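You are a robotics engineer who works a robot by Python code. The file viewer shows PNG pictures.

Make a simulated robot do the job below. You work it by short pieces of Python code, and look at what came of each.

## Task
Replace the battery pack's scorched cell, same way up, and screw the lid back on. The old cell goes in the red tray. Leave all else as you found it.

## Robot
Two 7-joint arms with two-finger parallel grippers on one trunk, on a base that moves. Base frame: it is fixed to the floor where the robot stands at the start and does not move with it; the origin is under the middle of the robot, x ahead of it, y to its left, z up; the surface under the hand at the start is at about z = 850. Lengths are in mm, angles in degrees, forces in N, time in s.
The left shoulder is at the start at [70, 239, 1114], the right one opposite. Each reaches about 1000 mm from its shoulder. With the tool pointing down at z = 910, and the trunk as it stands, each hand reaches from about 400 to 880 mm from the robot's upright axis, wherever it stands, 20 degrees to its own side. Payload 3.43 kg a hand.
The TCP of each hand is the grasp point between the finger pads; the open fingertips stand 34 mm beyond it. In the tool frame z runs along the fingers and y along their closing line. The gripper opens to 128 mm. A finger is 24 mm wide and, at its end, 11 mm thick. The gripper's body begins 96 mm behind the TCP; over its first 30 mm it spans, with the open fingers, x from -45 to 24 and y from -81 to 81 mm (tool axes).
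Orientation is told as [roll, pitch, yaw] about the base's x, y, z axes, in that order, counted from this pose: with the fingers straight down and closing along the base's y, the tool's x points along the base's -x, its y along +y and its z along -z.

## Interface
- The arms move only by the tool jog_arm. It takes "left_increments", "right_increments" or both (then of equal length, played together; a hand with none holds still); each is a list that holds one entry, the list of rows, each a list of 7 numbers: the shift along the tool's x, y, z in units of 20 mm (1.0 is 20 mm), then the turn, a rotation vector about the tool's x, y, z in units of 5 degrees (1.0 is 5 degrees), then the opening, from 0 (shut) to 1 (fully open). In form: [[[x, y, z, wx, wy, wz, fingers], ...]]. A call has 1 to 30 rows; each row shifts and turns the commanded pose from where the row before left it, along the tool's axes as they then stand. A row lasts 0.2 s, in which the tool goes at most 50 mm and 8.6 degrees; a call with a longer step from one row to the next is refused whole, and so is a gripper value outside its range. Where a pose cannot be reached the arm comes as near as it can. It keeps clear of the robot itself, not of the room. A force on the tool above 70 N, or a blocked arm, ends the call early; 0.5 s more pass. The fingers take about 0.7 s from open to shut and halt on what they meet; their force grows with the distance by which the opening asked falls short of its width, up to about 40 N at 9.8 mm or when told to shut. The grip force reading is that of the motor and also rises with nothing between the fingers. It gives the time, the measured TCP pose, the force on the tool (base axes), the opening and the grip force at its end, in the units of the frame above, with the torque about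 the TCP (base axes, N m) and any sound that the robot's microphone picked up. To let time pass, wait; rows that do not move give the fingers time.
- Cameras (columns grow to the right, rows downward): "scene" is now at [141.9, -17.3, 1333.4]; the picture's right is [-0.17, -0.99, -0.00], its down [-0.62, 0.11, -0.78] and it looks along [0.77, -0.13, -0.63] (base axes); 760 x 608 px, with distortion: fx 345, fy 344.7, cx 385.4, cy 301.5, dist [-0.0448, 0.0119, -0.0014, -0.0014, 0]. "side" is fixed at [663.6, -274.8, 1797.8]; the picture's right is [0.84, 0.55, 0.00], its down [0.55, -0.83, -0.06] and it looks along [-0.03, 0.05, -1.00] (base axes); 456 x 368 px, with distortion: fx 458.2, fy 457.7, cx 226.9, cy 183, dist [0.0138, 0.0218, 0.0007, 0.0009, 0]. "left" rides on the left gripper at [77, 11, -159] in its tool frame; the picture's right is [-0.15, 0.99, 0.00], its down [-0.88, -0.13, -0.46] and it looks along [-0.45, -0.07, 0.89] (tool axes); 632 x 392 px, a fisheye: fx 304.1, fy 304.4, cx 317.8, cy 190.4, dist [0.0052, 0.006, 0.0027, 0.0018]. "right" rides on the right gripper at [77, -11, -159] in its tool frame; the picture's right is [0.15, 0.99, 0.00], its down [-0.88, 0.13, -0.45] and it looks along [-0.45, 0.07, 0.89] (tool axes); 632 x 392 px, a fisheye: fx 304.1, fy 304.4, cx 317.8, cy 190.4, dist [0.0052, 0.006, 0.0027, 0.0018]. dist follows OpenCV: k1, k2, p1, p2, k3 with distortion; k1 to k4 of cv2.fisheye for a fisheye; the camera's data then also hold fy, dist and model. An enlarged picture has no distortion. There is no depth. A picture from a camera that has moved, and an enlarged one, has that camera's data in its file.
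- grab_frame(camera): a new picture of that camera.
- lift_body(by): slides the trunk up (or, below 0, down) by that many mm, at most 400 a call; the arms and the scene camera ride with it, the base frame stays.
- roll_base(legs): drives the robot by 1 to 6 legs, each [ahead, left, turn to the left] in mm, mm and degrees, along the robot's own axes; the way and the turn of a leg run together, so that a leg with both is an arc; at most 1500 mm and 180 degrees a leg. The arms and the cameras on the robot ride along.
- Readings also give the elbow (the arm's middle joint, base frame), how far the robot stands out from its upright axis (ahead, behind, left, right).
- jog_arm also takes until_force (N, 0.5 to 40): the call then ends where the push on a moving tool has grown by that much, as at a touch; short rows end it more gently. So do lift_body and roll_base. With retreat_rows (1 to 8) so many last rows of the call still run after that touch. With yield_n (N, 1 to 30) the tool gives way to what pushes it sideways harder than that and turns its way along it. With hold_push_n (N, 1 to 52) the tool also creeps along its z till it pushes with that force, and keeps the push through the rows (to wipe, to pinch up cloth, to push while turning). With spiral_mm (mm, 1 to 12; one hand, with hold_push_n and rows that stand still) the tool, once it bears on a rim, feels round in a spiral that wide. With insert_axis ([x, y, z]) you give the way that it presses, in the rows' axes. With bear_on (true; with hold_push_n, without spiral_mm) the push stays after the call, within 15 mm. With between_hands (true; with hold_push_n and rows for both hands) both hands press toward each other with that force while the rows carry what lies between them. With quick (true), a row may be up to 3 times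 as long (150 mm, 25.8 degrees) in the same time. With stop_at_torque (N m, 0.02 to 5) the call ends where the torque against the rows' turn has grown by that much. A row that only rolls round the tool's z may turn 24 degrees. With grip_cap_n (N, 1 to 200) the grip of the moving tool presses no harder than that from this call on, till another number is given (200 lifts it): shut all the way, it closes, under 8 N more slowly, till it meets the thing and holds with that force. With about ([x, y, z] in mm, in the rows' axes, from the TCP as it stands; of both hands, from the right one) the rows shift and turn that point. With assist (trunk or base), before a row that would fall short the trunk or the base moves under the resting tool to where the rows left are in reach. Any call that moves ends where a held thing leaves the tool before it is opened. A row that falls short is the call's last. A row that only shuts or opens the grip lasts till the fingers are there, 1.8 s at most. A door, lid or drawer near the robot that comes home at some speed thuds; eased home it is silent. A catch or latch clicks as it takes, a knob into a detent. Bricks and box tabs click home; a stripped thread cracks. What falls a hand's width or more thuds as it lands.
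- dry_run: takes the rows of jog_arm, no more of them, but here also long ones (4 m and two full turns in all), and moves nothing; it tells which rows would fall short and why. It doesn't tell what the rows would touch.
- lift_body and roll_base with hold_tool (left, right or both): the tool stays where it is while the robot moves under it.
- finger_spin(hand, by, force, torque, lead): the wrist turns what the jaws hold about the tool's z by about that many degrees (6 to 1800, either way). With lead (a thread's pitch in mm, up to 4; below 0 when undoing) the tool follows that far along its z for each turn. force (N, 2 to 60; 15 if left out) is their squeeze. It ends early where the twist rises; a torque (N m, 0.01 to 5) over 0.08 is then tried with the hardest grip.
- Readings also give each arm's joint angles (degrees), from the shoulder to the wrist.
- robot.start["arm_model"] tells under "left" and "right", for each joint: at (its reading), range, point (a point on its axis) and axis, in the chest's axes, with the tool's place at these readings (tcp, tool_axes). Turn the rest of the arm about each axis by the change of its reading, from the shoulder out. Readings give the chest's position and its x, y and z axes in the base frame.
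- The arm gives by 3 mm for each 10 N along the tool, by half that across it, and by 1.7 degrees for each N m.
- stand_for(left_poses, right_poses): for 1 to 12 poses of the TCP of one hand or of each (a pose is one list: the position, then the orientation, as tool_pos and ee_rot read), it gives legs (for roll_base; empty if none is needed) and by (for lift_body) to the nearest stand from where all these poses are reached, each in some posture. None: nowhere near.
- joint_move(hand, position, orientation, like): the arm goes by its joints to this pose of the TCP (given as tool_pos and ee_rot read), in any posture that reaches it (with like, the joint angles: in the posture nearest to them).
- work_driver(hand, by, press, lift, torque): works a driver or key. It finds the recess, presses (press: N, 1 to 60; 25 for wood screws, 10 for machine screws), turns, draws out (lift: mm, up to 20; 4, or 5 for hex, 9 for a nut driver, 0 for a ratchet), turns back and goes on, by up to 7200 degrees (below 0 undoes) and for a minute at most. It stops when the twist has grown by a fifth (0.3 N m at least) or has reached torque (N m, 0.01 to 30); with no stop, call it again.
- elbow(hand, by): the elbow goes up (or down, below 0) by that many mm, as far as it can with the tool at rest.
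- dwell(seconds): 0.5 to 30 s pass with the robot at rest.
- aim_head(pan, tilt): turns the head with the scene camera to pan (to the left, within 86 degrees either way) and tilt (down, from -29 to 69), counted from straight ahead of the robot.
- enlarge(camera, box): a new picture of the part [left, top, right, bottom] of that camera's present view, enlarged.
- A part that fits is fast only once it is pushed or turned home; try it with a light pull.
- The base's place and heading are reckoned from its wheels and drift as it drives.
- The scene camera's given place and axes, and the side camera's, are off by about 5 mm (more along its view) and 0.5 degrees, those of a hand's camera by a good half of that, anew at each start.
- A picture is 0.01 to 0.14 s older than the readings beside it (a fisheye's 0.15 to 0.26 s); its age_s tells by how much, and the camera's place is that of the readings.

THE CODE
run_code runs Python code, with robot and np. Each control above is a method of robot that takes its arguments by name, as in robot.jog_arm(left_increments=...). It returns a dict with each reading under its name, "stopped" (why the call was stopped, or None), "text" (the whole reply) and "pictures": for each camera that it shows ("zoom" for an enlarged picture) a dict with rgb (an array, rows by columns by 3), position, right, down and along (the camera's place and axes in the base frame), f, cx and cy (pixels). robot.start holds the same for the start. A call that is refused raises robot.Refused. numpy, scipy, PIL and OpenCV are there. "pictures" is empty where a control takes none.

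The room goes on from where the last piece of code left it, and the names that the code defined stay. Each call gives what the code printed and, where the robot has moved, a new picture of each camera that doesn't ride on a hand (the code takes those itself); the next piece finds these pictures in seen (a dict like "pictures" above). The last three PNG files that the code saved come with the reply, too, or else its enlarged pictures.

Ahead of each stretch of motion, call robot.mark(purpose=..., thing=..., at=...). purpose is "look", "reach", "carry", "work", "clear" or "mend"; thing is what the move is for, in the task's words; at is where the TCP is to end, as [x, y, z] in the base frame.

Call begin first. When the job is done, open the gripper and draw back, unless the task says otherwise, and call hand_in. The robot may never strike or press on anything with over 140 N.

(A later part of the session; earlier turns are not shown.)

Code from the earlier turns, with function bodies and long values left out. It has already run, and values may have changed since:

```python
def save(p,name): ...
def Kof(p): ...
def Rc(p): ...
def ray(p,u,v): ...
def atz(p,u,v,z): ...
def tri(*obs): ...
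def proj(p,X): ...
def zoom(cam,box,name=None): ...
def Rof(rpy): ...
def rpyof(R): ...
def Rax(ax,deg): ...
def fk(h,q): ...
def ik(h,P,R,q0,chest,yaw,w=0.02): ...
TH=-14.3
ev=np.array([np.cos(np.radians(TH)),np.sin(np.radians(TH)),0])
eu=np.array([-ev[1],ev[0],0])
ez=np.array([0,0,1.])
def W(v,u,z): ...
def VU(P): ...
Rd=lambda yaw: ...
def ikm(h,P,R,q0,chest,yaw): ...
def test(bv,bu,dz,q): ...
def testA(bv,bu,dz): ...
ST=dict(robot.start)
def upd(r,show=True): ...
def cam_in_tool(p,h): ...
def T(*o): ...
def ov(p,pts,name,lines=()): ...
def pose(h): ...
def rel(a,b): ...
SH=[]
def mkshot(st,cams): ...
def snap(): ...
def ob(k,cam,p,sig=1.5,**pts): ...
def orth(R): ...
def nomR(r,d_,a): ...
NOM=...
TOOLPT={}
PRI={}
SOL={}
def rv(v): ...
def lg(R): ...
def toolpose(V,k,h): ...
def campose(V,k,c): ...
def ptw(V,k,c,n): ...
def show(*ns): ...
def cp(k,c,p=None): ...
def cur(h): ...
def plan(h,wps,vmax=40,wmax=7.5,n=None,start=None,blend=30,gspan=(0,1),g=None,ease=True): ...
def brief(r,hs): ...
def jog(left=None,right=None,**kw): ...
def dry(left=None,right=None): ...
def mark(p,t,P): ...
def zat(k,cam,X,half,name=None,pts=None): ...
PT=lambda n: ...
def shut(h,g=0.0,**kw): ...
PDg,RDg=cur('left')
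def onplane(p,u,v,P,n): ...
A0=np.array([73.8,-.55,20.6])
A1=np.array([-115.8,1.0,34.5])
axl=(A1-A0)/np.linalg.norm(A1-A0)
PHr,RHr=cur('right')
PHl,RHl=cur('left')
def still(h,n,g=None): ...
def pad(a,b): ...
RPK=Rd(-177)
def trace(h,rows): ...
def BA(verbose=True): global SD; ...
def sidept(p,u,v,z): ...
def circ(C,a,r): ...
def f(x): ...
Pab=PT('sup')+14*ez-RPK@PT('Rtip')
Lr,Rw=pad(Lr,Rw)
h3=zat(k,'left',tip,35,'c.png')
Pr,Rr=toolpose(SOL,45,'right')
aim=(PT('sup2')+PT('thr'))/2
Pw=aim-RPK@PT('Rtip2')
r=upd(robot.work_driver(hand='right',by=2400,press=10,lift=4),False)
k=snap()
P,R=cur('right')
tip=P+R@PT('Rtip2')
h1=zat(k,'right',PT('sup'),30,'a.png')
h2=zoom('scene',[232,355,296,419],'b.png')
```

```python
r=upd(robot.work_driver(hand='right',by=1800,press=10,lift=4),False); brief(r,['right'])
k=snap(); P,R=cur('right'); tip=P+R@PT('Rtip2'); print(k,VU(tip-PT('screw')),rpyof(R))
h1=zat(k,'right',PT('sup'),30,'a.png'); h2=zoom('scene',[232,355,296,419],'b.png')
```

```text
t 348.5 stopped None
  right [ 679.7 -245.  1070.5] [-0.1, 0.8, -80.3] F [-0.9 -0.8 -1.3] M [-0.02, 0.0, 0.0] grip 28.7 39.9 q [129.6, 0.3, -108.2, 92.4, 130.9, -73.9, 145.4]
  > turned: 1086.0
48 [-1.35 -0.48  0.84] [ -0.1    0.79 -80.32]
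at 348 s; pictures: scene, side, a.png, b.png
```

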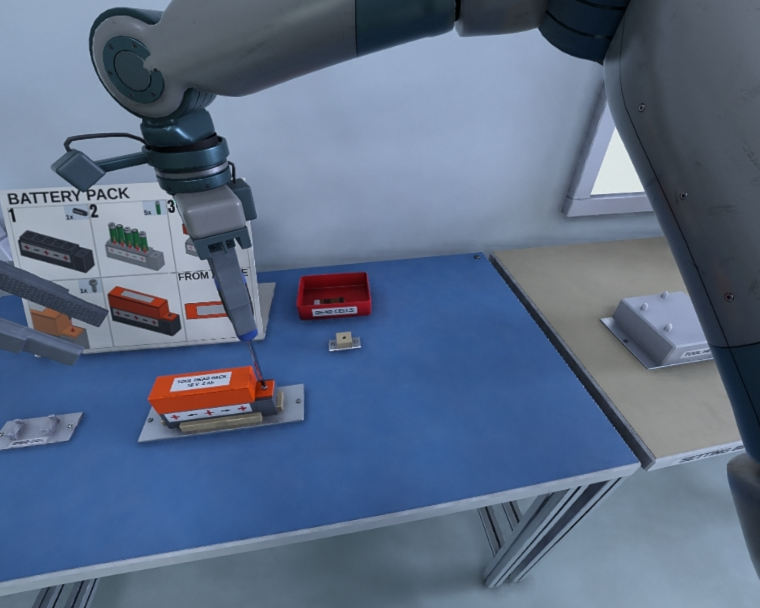

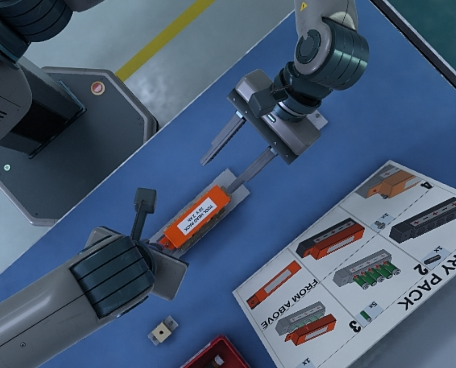

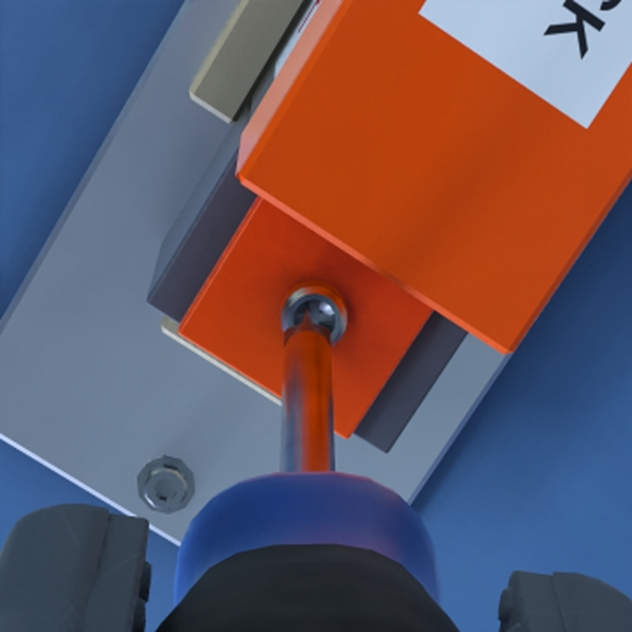

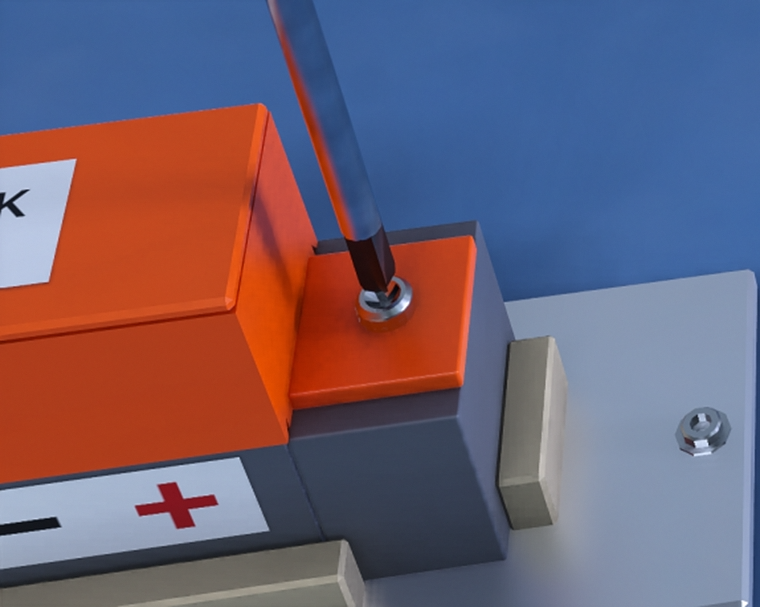

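```python
r=upd(robot.work_driver(hand='right',by=540,press=10,lift=4),False); brief(r,['right'])
k=snap(); P,R=cur('right'); tip=P+R@PT('Rtip2'); print(k,VU(tip-PT('screw')),rpyof(R))
h1=zat(k,'right',PT('sup'),30,'a.png'); h2=zoom('scene',[232,355,296,419],'b.png')
```

```text
t 355.8 stopped the twist has grown
  right [ 681.  -243.4 1063.2] [0.2, 0.2, 133.7] F [-0.3  0.1  0.5] M [-0.05, 0.06, -0.01] grip 28.7 39.9 q [108.6, 1.5, -82.4, 92.1, 108.7, -97.2, -55.4]
  > turned: 51.0
49 [ 0.9  -0.52 -4.75] [  0.18   0.13 133.77]
at 356 s; pictures: scene, side, a.png, b.png
```

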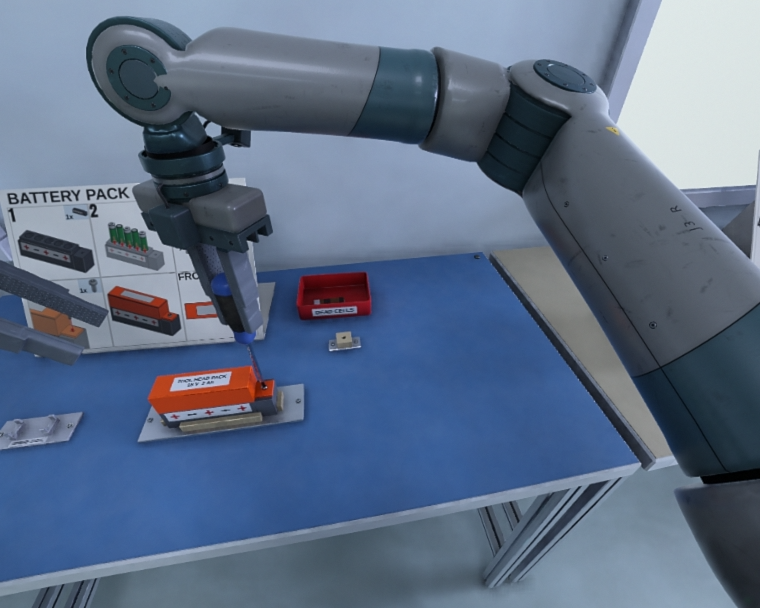

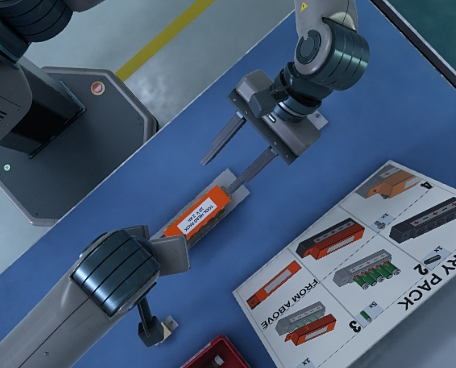

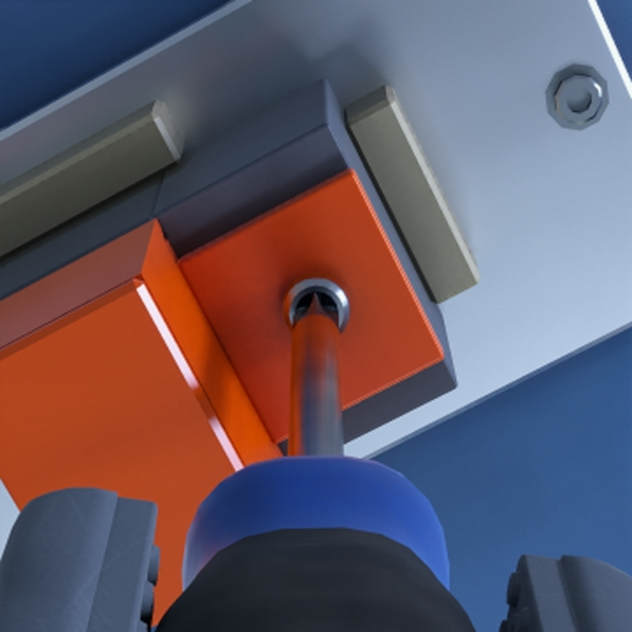

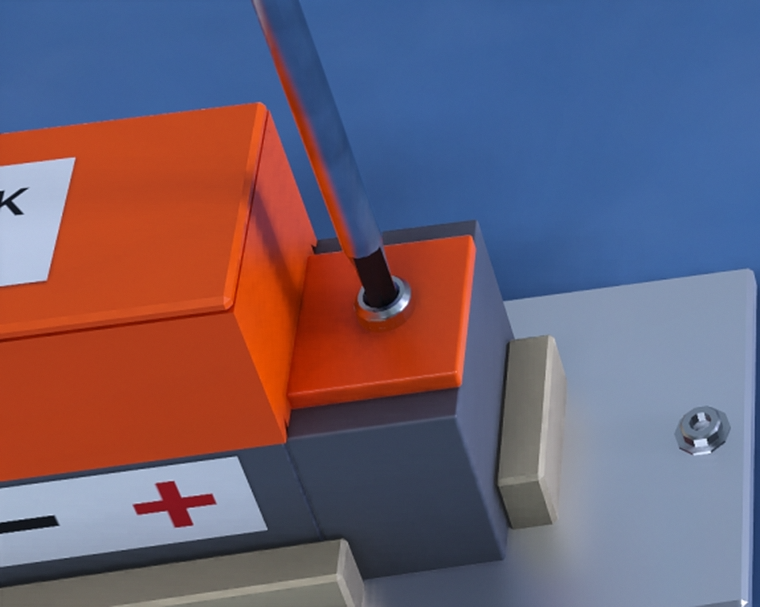

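```python
Pr,Rr=cur('right')
Rw=plan('right',[(Pr+14*ez,Rr)],n=2,ease=False)+plan('right',[(Pr+32*ez-12*eu,Rd(126)),((Pr+PHr)/2+26*ez-15*eu,Rax(ev,14)@Rd(50)),(PHr,RHr)],start=(Pr+14*ez,Rr),blend=15,wmax=8)
Lr=plan('left',[(PHl-RHl[:,2]*85,RHl),(PHl-RHl[:,2]*42,RHl)],blend=18,vmax=35)
Lr=still('left',len(Rw)+2-len(Lr))+Lr+still('left',1)
Lr,Rw=pad(Lr,Rw)
for (a,Ra),(b,Rb) in zip(trace('left',Lr),trace('right',Rw)): print(VU(a+Ra@[0,0,34]).round(0),VU(a+Ra@NOM['left'][0]).round(0),'| tip',VU(b+Rb@PT('Rtip')).round(0),'tcp',VU(b).round(0),'body',VU(b-120*Rb[:,2]).round(0))
dry(left=Lr,right=Rw)
```

```text
[ 659.  -85. 1053.] [ 647.   -2. 1243.] | tip [ 681. -243.  906.] tcp [ 681. -244. 1071.] body [ 681. -243. 1191.]
[ 659.  -85. 1053.] [ 647.   -2. 1243.] | tip [ 681. -243.  913.] tcp [ 681. -244. 1078.] body [ 681. -243. 1198.]
[ 659.  -85. 1053.] [ 647.   -2. 1243.] | tip [ 681. -246.  919.] tcp [ 681. -248. 1084.] body [ 681. -247. 1204.]
[ 659.  -85. 1053.] [ 647.   -2. 1243.] | tip [ 681. -254.  929.] tcp [ 681. -255. 1094.] body [ 681. -255. 1214.]
[ 659.  -85. 1053.] [ 647.   -2. 1243.] | tip [ 677. -260.  931.] tcp [ 679. -265. 1095.] body [ 681. -268. 1215.]
[ 659.  -85. 1053.] [ 647.   -2. 1243.] | tip [ 674. -266.  930.] tcp [ 677. -275. 1095.] body [ 680. -280. 1215.]
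[ 659.  -85. 1053.] [ 647.   -2. 1243.] | tip [ 670. -272.  930.] tcp [ 675. -284. 1094.] body [ 679. -293. 1214.]
[ 659.  -85. 1053.] [ 647.   -2. 1243.] | tip [ 668. -277.  930.] tcp [ 673. -294. 1094.] body [ 678. -306. 1213.]
[ 659.  -85. 1053.] [ 647.   -2. 1243.] | tip [ 665. -283.  930.] tcp [ 671. -304. 1093.] body [ 676. -318. 1212.]
[ 659.  -85. 1053.] [ 647.   -2. 1243.] | tip [ 664. -288.  930.] tcp [ 669. -313. 1093.] body [ 674. -331. 1211.]
[ 659.  -85. 1053.] [ 647.   -2. 1243.] | tip [ 663. -294.  930.] tcp [ 667. -323. 1092.] body [ 671. -344. 1210.]
[ 659.  -85. 1053.] [ 647.   -2. 1243.] | tip [ 662. -300.  930.] tcp [ 665. -333. 1092.] body [ 668. -356. 1209.]
[ 659.  -85. 1053.] [ 647.   -2. 1243.] | tip [ 662. -306.  930.] tcp [ 663. -342. 1091.] body [ 665. -369. 1208.]
[ 659.  -85. 1053.] [ 647.   -2. 1243.] | tip [ 663. -312.  930.] tcp [ 661. -352. 1090.] body [ 661. -381. 1207.]
[ 659.  -85. 1053.] [ 647.   -2. 1243.] | tip [ 656. -314.  930.] tcp [ 659. -361. 1088.] body [ 662. -395. 1203.]
[ 658.  -96. 1054.] [ 647.  -13. 1245.] | tip [ 650. -315.  930.] tcp [ 657. -370. 1085.] body [ 663. -410. 1198.]
[ 657. -119. 1057.] [ 645.  -36. 1247.] | tip [ 645. -316.  930.] tcp [ 654. -378. 1082.] body [ 662. -424. 1193.]
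[ 654. -152. 1061.] [ 643.  -70. 1251.] | tip [ 641. -317.  931.] tcp [ 652. -387. 1079.] body [ 661. -439. 1187.]
[ 652. -186. 1064.] [ 641. -103. 1255.] | tip [ 638. -317.  932.] tcp [ 650. -396. 1076.] body [ 659. -454. 1181.]
[ 650. -220. 1068.] [ 639. -137. 1259.] | tip [ 637. -318.  933.] tcp [ 648. -405. 1073.] body [ 656. -468. 1175.]
[ 647. -253. 1072.] [ 636. -171. 1263.] | tip [ 636. -320.  935.] tcp [ 645. -413. 1071.] body [ 653. -482. 1169.]
[ 645. -287. 1076.] [ 634. -204. 1267.] | tip [ 637. -322.  937.] tcp [ 643. -422. 1068.] body [ 648. -496. 1162.]
[ 643. -321. 1080.] [ 632. -238. 1271.] | tip [ 638. -323.  939.] tcp [ 642. -428. 1066.] body [ 645. -505. 1158.]
[ 641. -351. 1075.] [ 631. -269. 1266.] | tip [ 639. -324.  939.] tcp [ 641. -431. 1065.] body [ 643. -510. 1156.]
[ 641. -368. 1060.] [ 630. -285. 1251.] | tip [ 639. -324.  939.] tcp [ 641. -431. 1065.] body [ 643. -510. 1156.]
[ 641. -376. 1052.] [ 630. -293. 1243.] | tip [ 639. -324.  939.] tcp [ 641. -431. 1065.] body [ 643. -510. 1156.]
[ 641. -376. 1052.] [ 630. -293. 1243.] | tip [ 639. -324.  939.] tcp [ 641. -431. 1065.] body [ 643. -510. 1156.]
27 rows: every row is in reach
at 356 s; pictures: scene, side
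```

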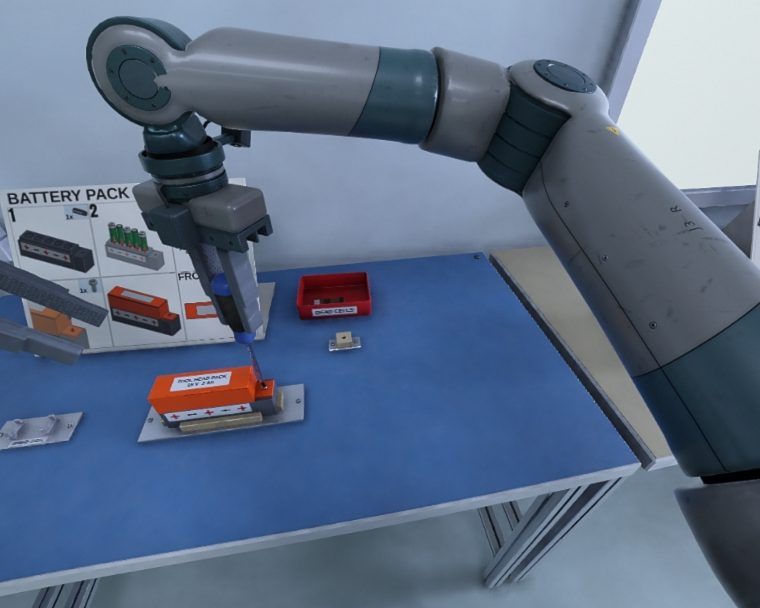

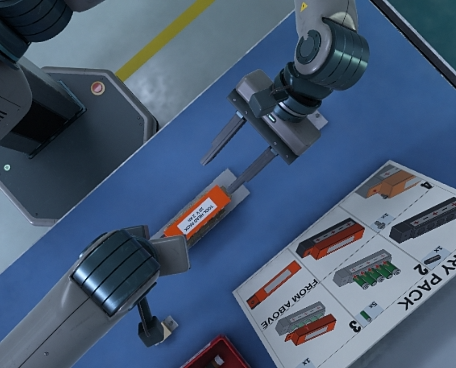

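```python
mark('carry','screwdriver',PHr); jog(left=Lr,right=Rw)
k=snap(); Pr,Rr=cur('right'); Pl,Rl=cur('left'); print(k,VU(Pr),VU(PHr),lg(RHr.T@Rr),VU(Pl))
Ptl=Pr+Rr@(RHr.T@(PHl-PHr)); Rtl=Rr@RHr.T@RHl
pts=[Ptl+Rtl@(A0+axl*s) for s in(74,90,190)]
o1=zoom('left',[230,15,400,270]); ov(cp(k,'left',o1),pts,'a.png'); o2=zoom('scene',[290,250,450,395]); ov(cp(k,'scene',o2),pts,'b.png'); o3=zoom('scene',[232,355,296,419],'c.png')
```

```text
t 362.4 stopped None
  left [ 640.4 -349.3 1076.7] [0.5, 45.0, 76.6] F [-0.1 -0.1 -0.4] M [0.0, 0.01, 0.03] grip 50.3 0.1 q [112.8, 43.1, -94.0, 127.5, -63.9, 44.5, -8.0]
  right [ 640.6 -430.3 1065.4] [41.0, 0.5, -13.2] F [ 0.3 -0.2 -2. ] M [-0.02, -0.02, -0.02] grip 28.7 40.5 q [111.2, 49.9, -92.6, 127.0, 120.9, -53.2, 72.3]
  > left joints allow a turn about the tool's z of: [170.0, -260.0]
  > right joints allow a turn about the tool's z of: [140.0, -260.0]
50 [ 640.94 -430.57 1064.76] [ 640.84 -431.   1064.91] [-0.07  0.02 -0.63] [ 640.67 -350.08 1077.03]
at 362 s; pictures: scene, side, a.png, b.png, c.png
```

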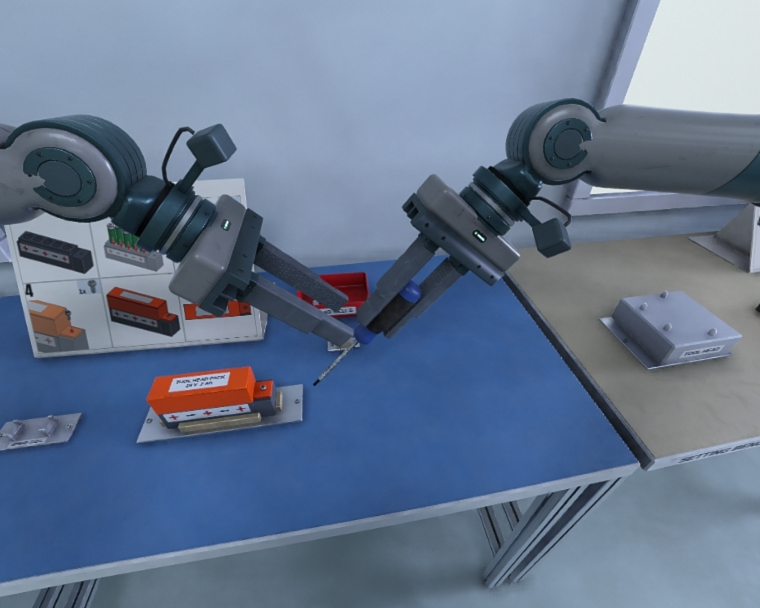

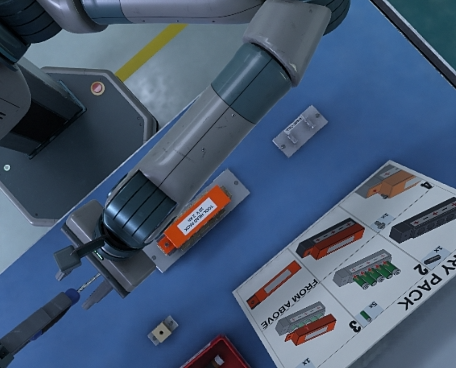

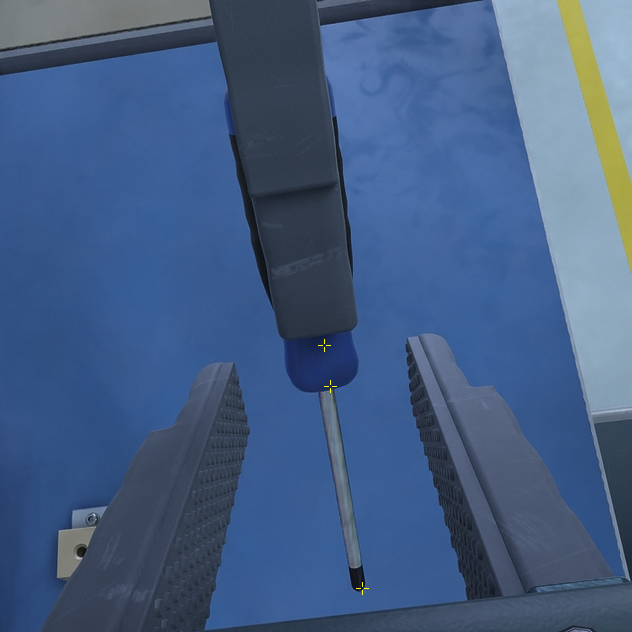

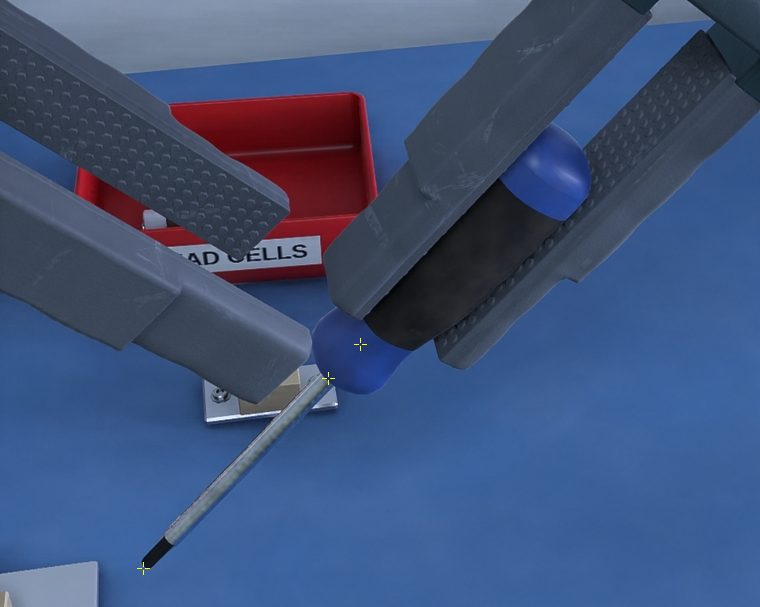

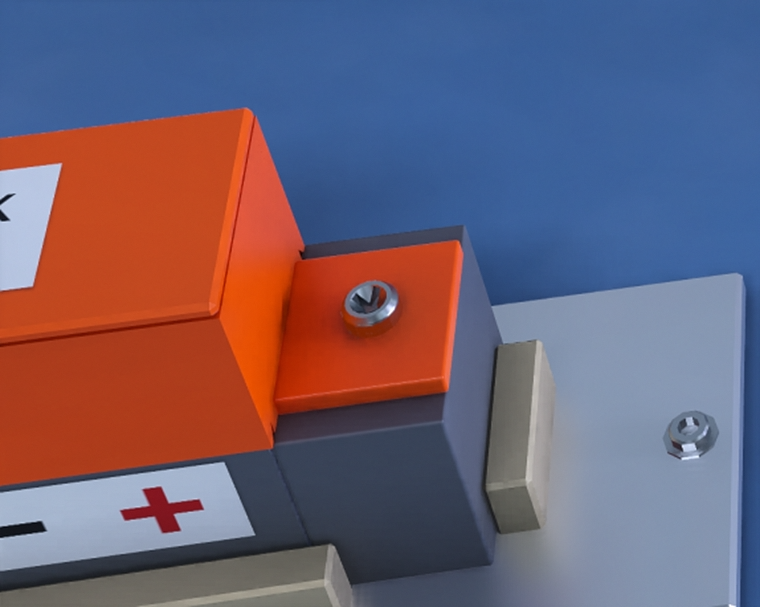

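```python
Pin=Ptl+Rtl@np.array([-1,-.8,0])
mark('reach','screwdriver',Pin)
jog(left=plan('left',[(Pin,Rtl)],n=4,g=42/128))
r=shut('left',grip_cap_n=200); print(VU(np.array(r['right_ft_force'])))
if 25<ST['left_grip_width']<28.5:
    mark('clear','screwdriver',W(590,-780,1100)); shut('right',52/128)
o1=zoom('left',[230,15,400,270],'a.png'); o2=zoom('scene',[290,250,450,395],'b.png')
Pr,Rr=cur('right'); Pl,Rl=cur('left')
Rw=plan('right',[(Pr-Rr[:,2]*105,Rr),(W(590,-785,1100),Rd(TH))],blend=20,g=1.0,gspan=(.4,.95))
Lr=still('left',7)+plan('left',[(W(700,-470,1020),Rax(ev,-10)@Rd(TH+40)),(PDg+50*ez,RDg),(PDg+9*ez,RDg)],blend=22)
Lr,Rw=pad(Lr,Rw)
for (a,Ra),(b,Rb) in zip(trace('left',Lr),trace('right',Rw)): print('butt',VU(a+Ra@[90,0,19]).round(0),'tip',VU(a+Ra@A1).round(0),'cam',VU(a+Ra@NOM['left'][0]).round(0),'| R tips',VU(b+34*Rb[:,2]).round(0))
dry(left=Lr,right=Rw)
```

```text
t 363.6 stopped None
  left [ 641.5 -381.6 1046.2] [0.0, 45.1, 76.3] F [-0.4 -0.   0.3] M [-0.01, 0.01, 0.01] grip 42.2 0.1 q [111.1, 38.6, -97.0, 127.9, -71.5, 39.9, -2.6]
  > left joints allow a turn about the tool's z of: [170.0, -280.0]
t 364.2 stopped None
  left [ 641.7 -381.6 1046.1] [0.0, 45.1, 76.3] F [0.3 0.5 0.2] M [0.01, -0.06, 0.0] grip 26.1 40.0 q [111.1, 38.6, -97.0, 127.9, -71.5, 39.9, -2.5]
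  > left_mean force: [0.12, 0.14, -0.22]
  > right_mean force: [-0.3, -0.16, -0.65]
  > left joints allow a turn about the tool's z of: [170.0, -280.0]
[-0.99 -0.56 -0.1 ]
t 364.8 stopped None
  right [ 642.2 -431.  1064.5] [41.1, 0.8, -13.2] F [0.3 0.2 0.1] M [0.02, 0.0, -0.03] grip 52.0 0.1 q [111.1, 49.9, -92.6, 126.9, 121.0, -53.2, 72.2]
  > left_mean force: [0.14, -0.15, 0.13]
  > right_mean force: [-0.46, 0.26, -0.67]
  > right joints allow a turn about the tool's z of: [140.0, -260.0]
butt [ 643. -459. 1096.] tip [ 640. -324.  939.] cam [ 631. -323. 1213.] | R tips [ 641. -417. 1048.]
butt [ 643. -459. 1096.] tip [ 640. -324.  939.] cam [ 631. -323. 1213.] | R tips [ 642. -435. 1068.]
butt [ 643. -459. 1096.] tip [ 640. -324.  939.] cam [ 631. -323. 1213.] | R tips [ 643. -461. 1098.]
butt [ 643. -459. 1096.] tip [ 640. -324.  939.] cam [ 631. -323. 1213.] | R tips [ 641. -493. 1114.]
butt [ 643. -459. 1096.] tip [ 640. -324.  939.] cam [ 631. -323. 1213.] | R tips [ 633. -534. 1107.]
butt [ 643. -459. 1096.] tip [ 640. -324.  939.] cam [ 631. -323. 1213.] | R tips [ 626. -576. 1099.]
butt [ 643. -459. 1096.] tip [ 640. -324.  939.] cam [ 631. -323. 1213.] | R tips [ 619. -617. 1092.]
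butt [ 642. -463. 1093.] tip [ 646. -325.  940.] cam [ 632. -330. 1213.] | R tips [ 612. -659. 1085.]
butt [ 640. -472. 1087.] tip [ 658. -328.  941.] cam [ 634. -344. 1213.] | R tips [ 605. -701. 1078.]
butt [ 637. -484. 1078.] tip [ 676. -333.  943.] cam [ 637. -365. 1212.] | R tips [ 597. -743. 1072.]
butt [ 634. -495. 1068.] tip [ 695. -340.  946.] cam [ 639. -386. 1210.] | R tips [ 592. -771. 1068.]
butt [ 632. -504. 1058.] tip [ 713. -348.  950.] cam [ 639. -406. 1207.] | R tips [ 590. -785. 1066.]
butt [ 631. -512. 1047.] tip [ 731. -358.  955.] cam [ 639. -425. 1203.] | R tips [ 590. -785. 1066.]
butt [ 630. -519. 1036.] tip [ 749. -369.  960.] cam [ 638. -444. 1198.] | R tips [ 590. -785. 1066.]
butt [ 630. -525. 1026.] tip [ 766. -382.  965.] cam [ 637. -461. 1193.] | R tips [ 590. -785. 1066.]
butt [ 631. -529. 1015.] tip [ 783. -397.  971.] cam [ 635. -478. 1186.] | R tips [ 590. -785. 1066.]
butt [ 637. -532. 1002.] tip [ 804. -416.  967.] cam [ 642. -488. 1175.] | R tips [ 590. -785. 1066.]
butt [ 646. -533.  987.] tip [ 827. -439.  957.] cam [ 654. -494. 1162.] | R tips [ 590. -785. 1066.]
butt [ 656. -534.  973.] tip [ 848. -462.  947.] cam [ 667. -501. 1148.] | R tips [ 590. -785. 1066.]
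butt [ 668. -534.  959.] tip [ 868. -486.  937.] cam [ 681. -507. 1135.] | R tips [ 590. -785. 1066.]
butt [ 681. -534.  945.] tip [ 886. -510.  926.] cam [ 695. -513. 1122.] | R tips [ 590. -785. 1066.]
butt [ 696. -534.  932.] tip [ 902. -535.  915.] cam [ 710. -519. 1110.] | R tips [ 590. -785. 1066.]
butt [ 710. -532.  914.] tip [ 914. -557.  899.] cam [ 723. -523. 1092.] | R tips [ 590. -785. 1066.]
butt [ 712. -533.  892.] tip [ 916. -559.  877.] cam [ 725. -524. 1070.] | R tips [ 590. -785. 1066.]
butt [ 712. -533.  879.] tip [ 916. -559.  864.] cam [ 725. -524. 1057.] | R tips [ 590. -785. 1066.]
25 rows: every row is in reach
at 365 s; pictures: scene, side, a.png, b.png
```

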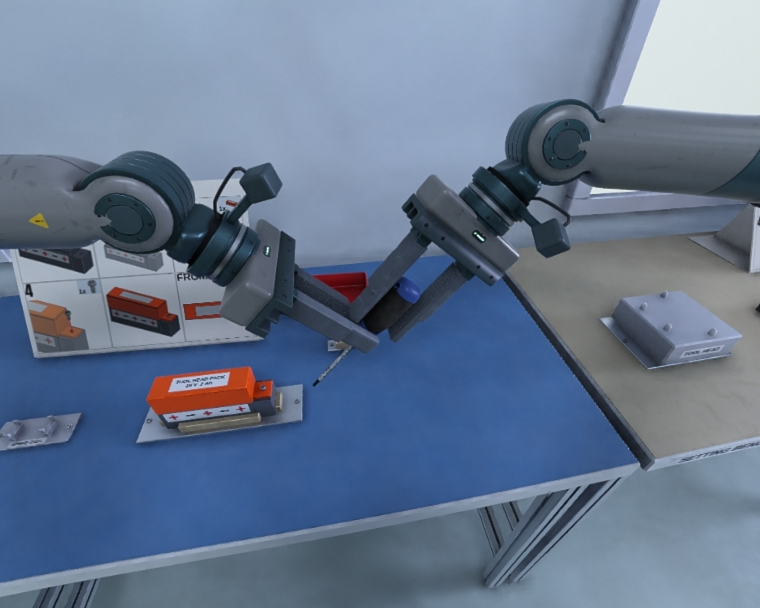

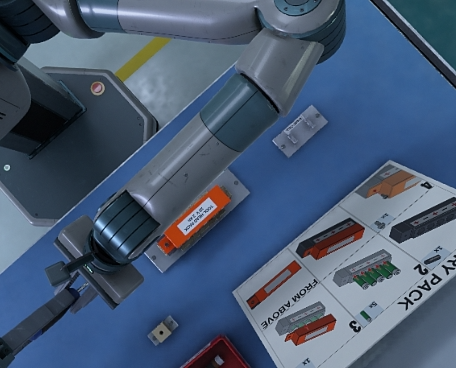

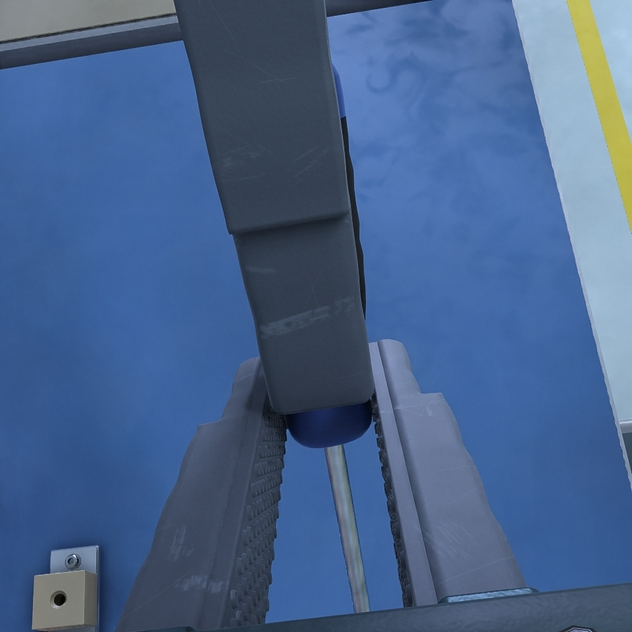

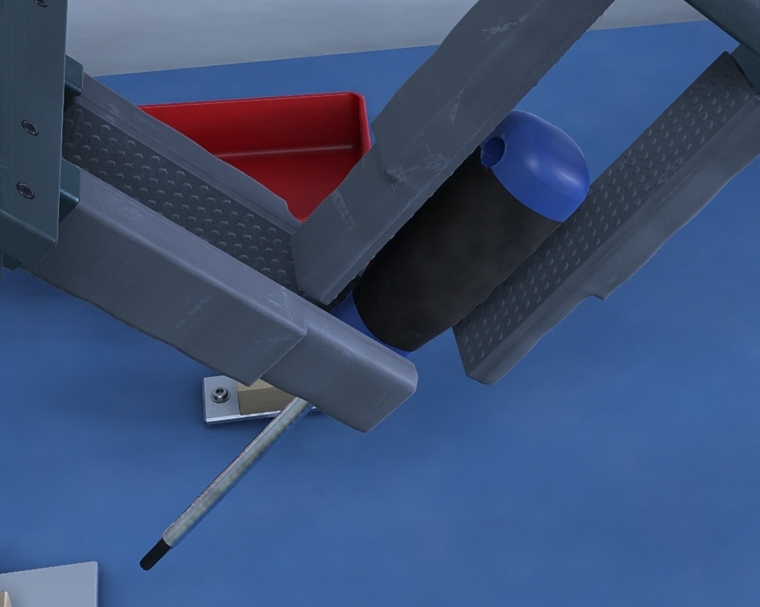

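```python
Rw=plan('right',[(Pr-Rr[:,2]*125,Rr),(W(590,-785,1100),Rd(TH))],blend=20,g=1.0,gspan=(.45,.95))
Lr=still('left',8)+plan('left',[(W(700,-470,1020),Rax(ev,-10)@Rd(TH+40)),(PDg+50*ez,RDg),(PDg+8*ez,RDg)],blend=22)
Lr,Rw=pad(Lr,Rw)
t=robot.dry_run(left_increments=[Lr],right_increments=[Rw])['text']; print(t)
if 'every row' in t:
    mark('carry','screwdriver',PDg); r=jog(left=Lr,right=Rw)
    if r['stopped'] is None:
        r=jog(left=[[0,0,.15,0,0,0,0]]*2+[[0,0,.08,0,0,0,0]]*5,until_force=3)
k=snap(); P,R=cur('left'); print(k,VU(P),VU(PDg),rpyof(R))
save(SH[k]['cams']['left'],'a.png'); zoom('scene',[385,280,480,380],'b.png');
```

```text
every row is in reach
t 371.4 stopped None
  left [ 800.7 -542.4  896.1] [0.4, -0.5, -21.6] F [-0.7 -0.7  0.9] M [-0.03, 0.01, 0.01] grip 26.1 40.1 q [99.3, -10.3, -101.1, 64.7, -77.0, 82.6, -113.8]
  right [ 590.4 -786.6 1099.9] [0.1, -0.1, -14.5] F [-0.1 -0.  -0.8] M [-0.01, -0.02, 0.04] grip 128.2 0.1 q [126.9, 74.5, -92.7, 120.8, 116.4, -112.3, 51.3]
  > left joints allow a turn about the tool's z of: [50.0, -300.0]
  > right joints allow a turn about the tool's z of: [120.0, -220.0]
t 373.4 stopped stopped in row 7 (left hand): the force on the tool changed by as much as was asked; the commanded pose now lies on the row's line, as far along as the tool got
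  left [ 801.  -544.   888.3] [0.4, -0.4, -21.6] F [-0.9  0.5  0.6] M [0.0, 0.0, 0.05] grip 26.1 40.4 q [98.5, -10.6, -101.5, 64.2, -77.5, 82.1, -113.9]
  > left joints allow a turn about the tool's z of: [50.0, -300.0]
  > stopped in row 7 (left hand): the force on the tool changed by as much as was asked; the commanded pose now lies on the row's line, as far along as the tool got
51 [ 802.1  -544.23  888.32] [ 800.7  -544.81  888.82] [  0.46  -0.33 -21.66]
at 373 s; pictures: scene, side, a.png, b.png
```

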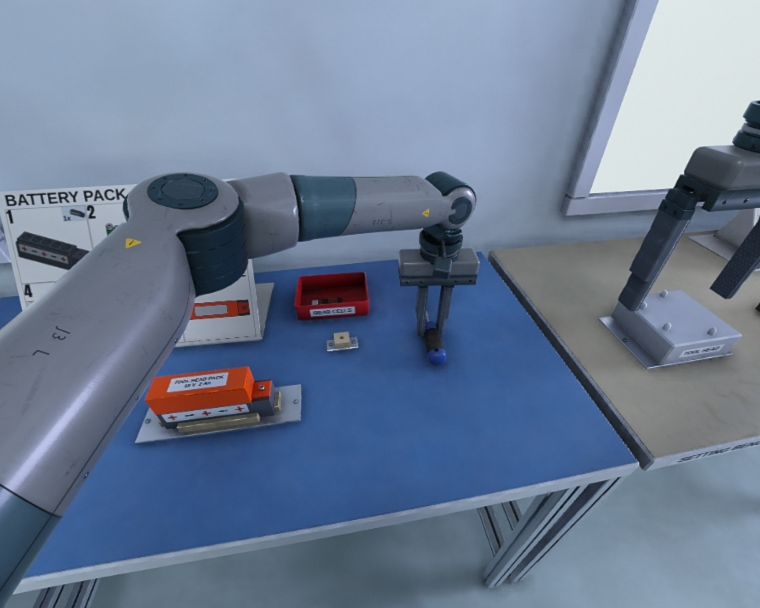

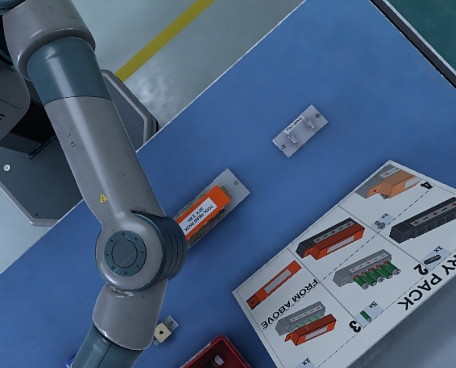

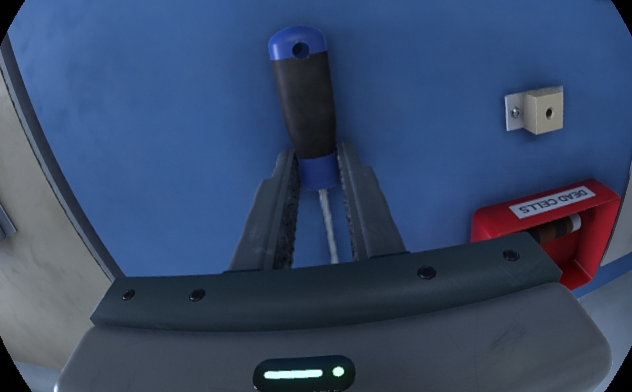

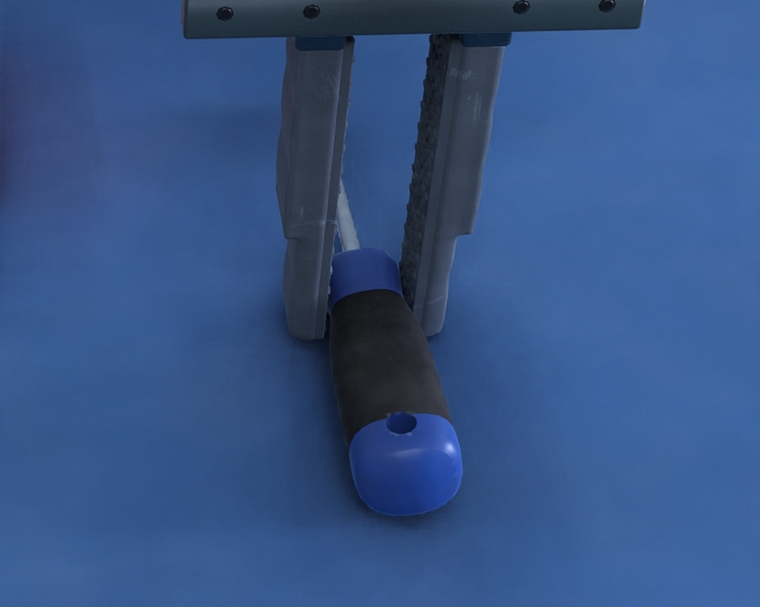

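```python
PE=W(705,-400,1090)
mark('clear','screwdriver',PE)
shut('left',55/128)
jog(left=plan('left',[(P+65*ez,R),(PE,Rd(TH))],blend=22,g=1.0,gspan=(.3,.95)))
k=snap()
zoom('scene',[130,345,315,455],'a.png'); zoom('scene',[285,262,480,380],'b.png'); zat(k,'left',PT('screw'),45,'c.png');
```

```text
t 373.9 stopped None
  left [ 800.3 -542.3  887.6] [0.4, -0.4, -21.6] F [-0.6  0.3 -0.7] M [-0.03, 0.01, 0.04] grip 55.2 0.1 q [98.5, -10.5, -101.5, 64.4, -77.4, 82.2, -113.8]
  > left_mean force: [-0.17, -0.02, 0.49]
  > right_mean force: [0.06, 0.01, -0.28]
  > left joints allow a turn about the tool's z of: [50.0, -300.0]
t 376.4 stopped None
  left [ 704.6 -403.  1088.4] [-0.2, 0.0, -14.3] F [ 0.1  0.8 -0.1] M [-0.01, 0.0, -0.02] grip 128.0 0.1 q [116.4, 11.6, -90.7, 95.7, -63.9, 91.7, -95.3]
  > left joints allow a turn about the tool's z of: [80.0, -310.0]
at 376 s; pictures: scene, side, a.png, b.png, c.png
```

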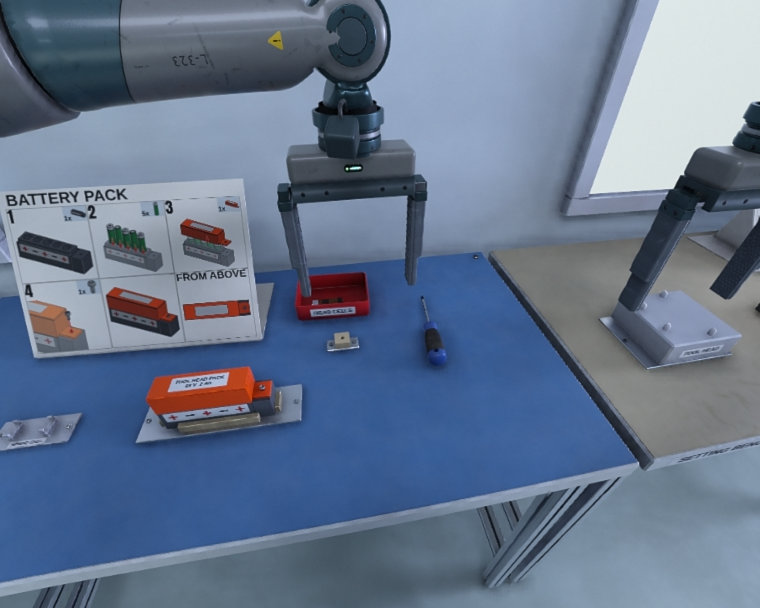

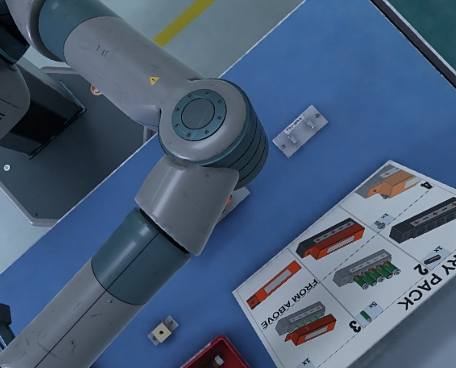

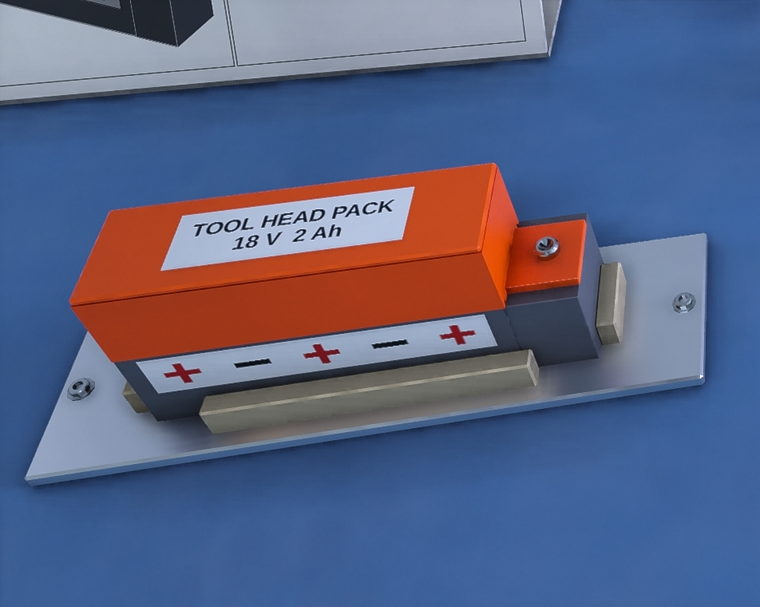

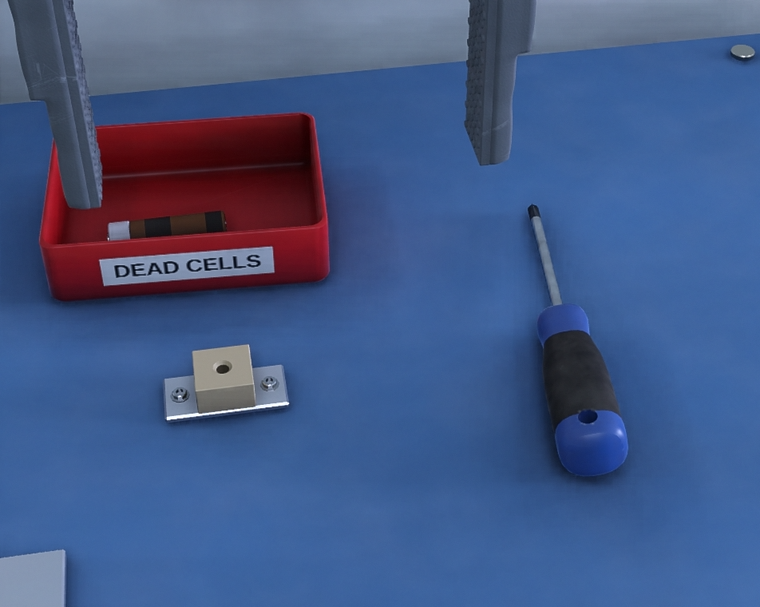

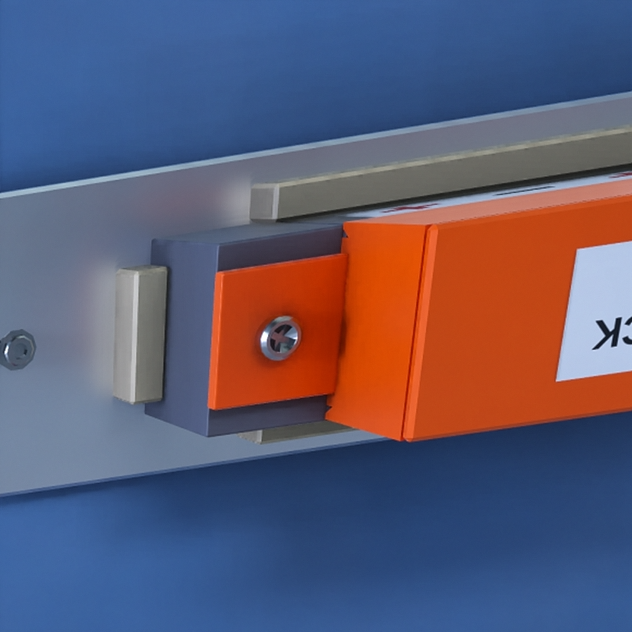

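Request:
hand_in()

```text
Handed in.
```

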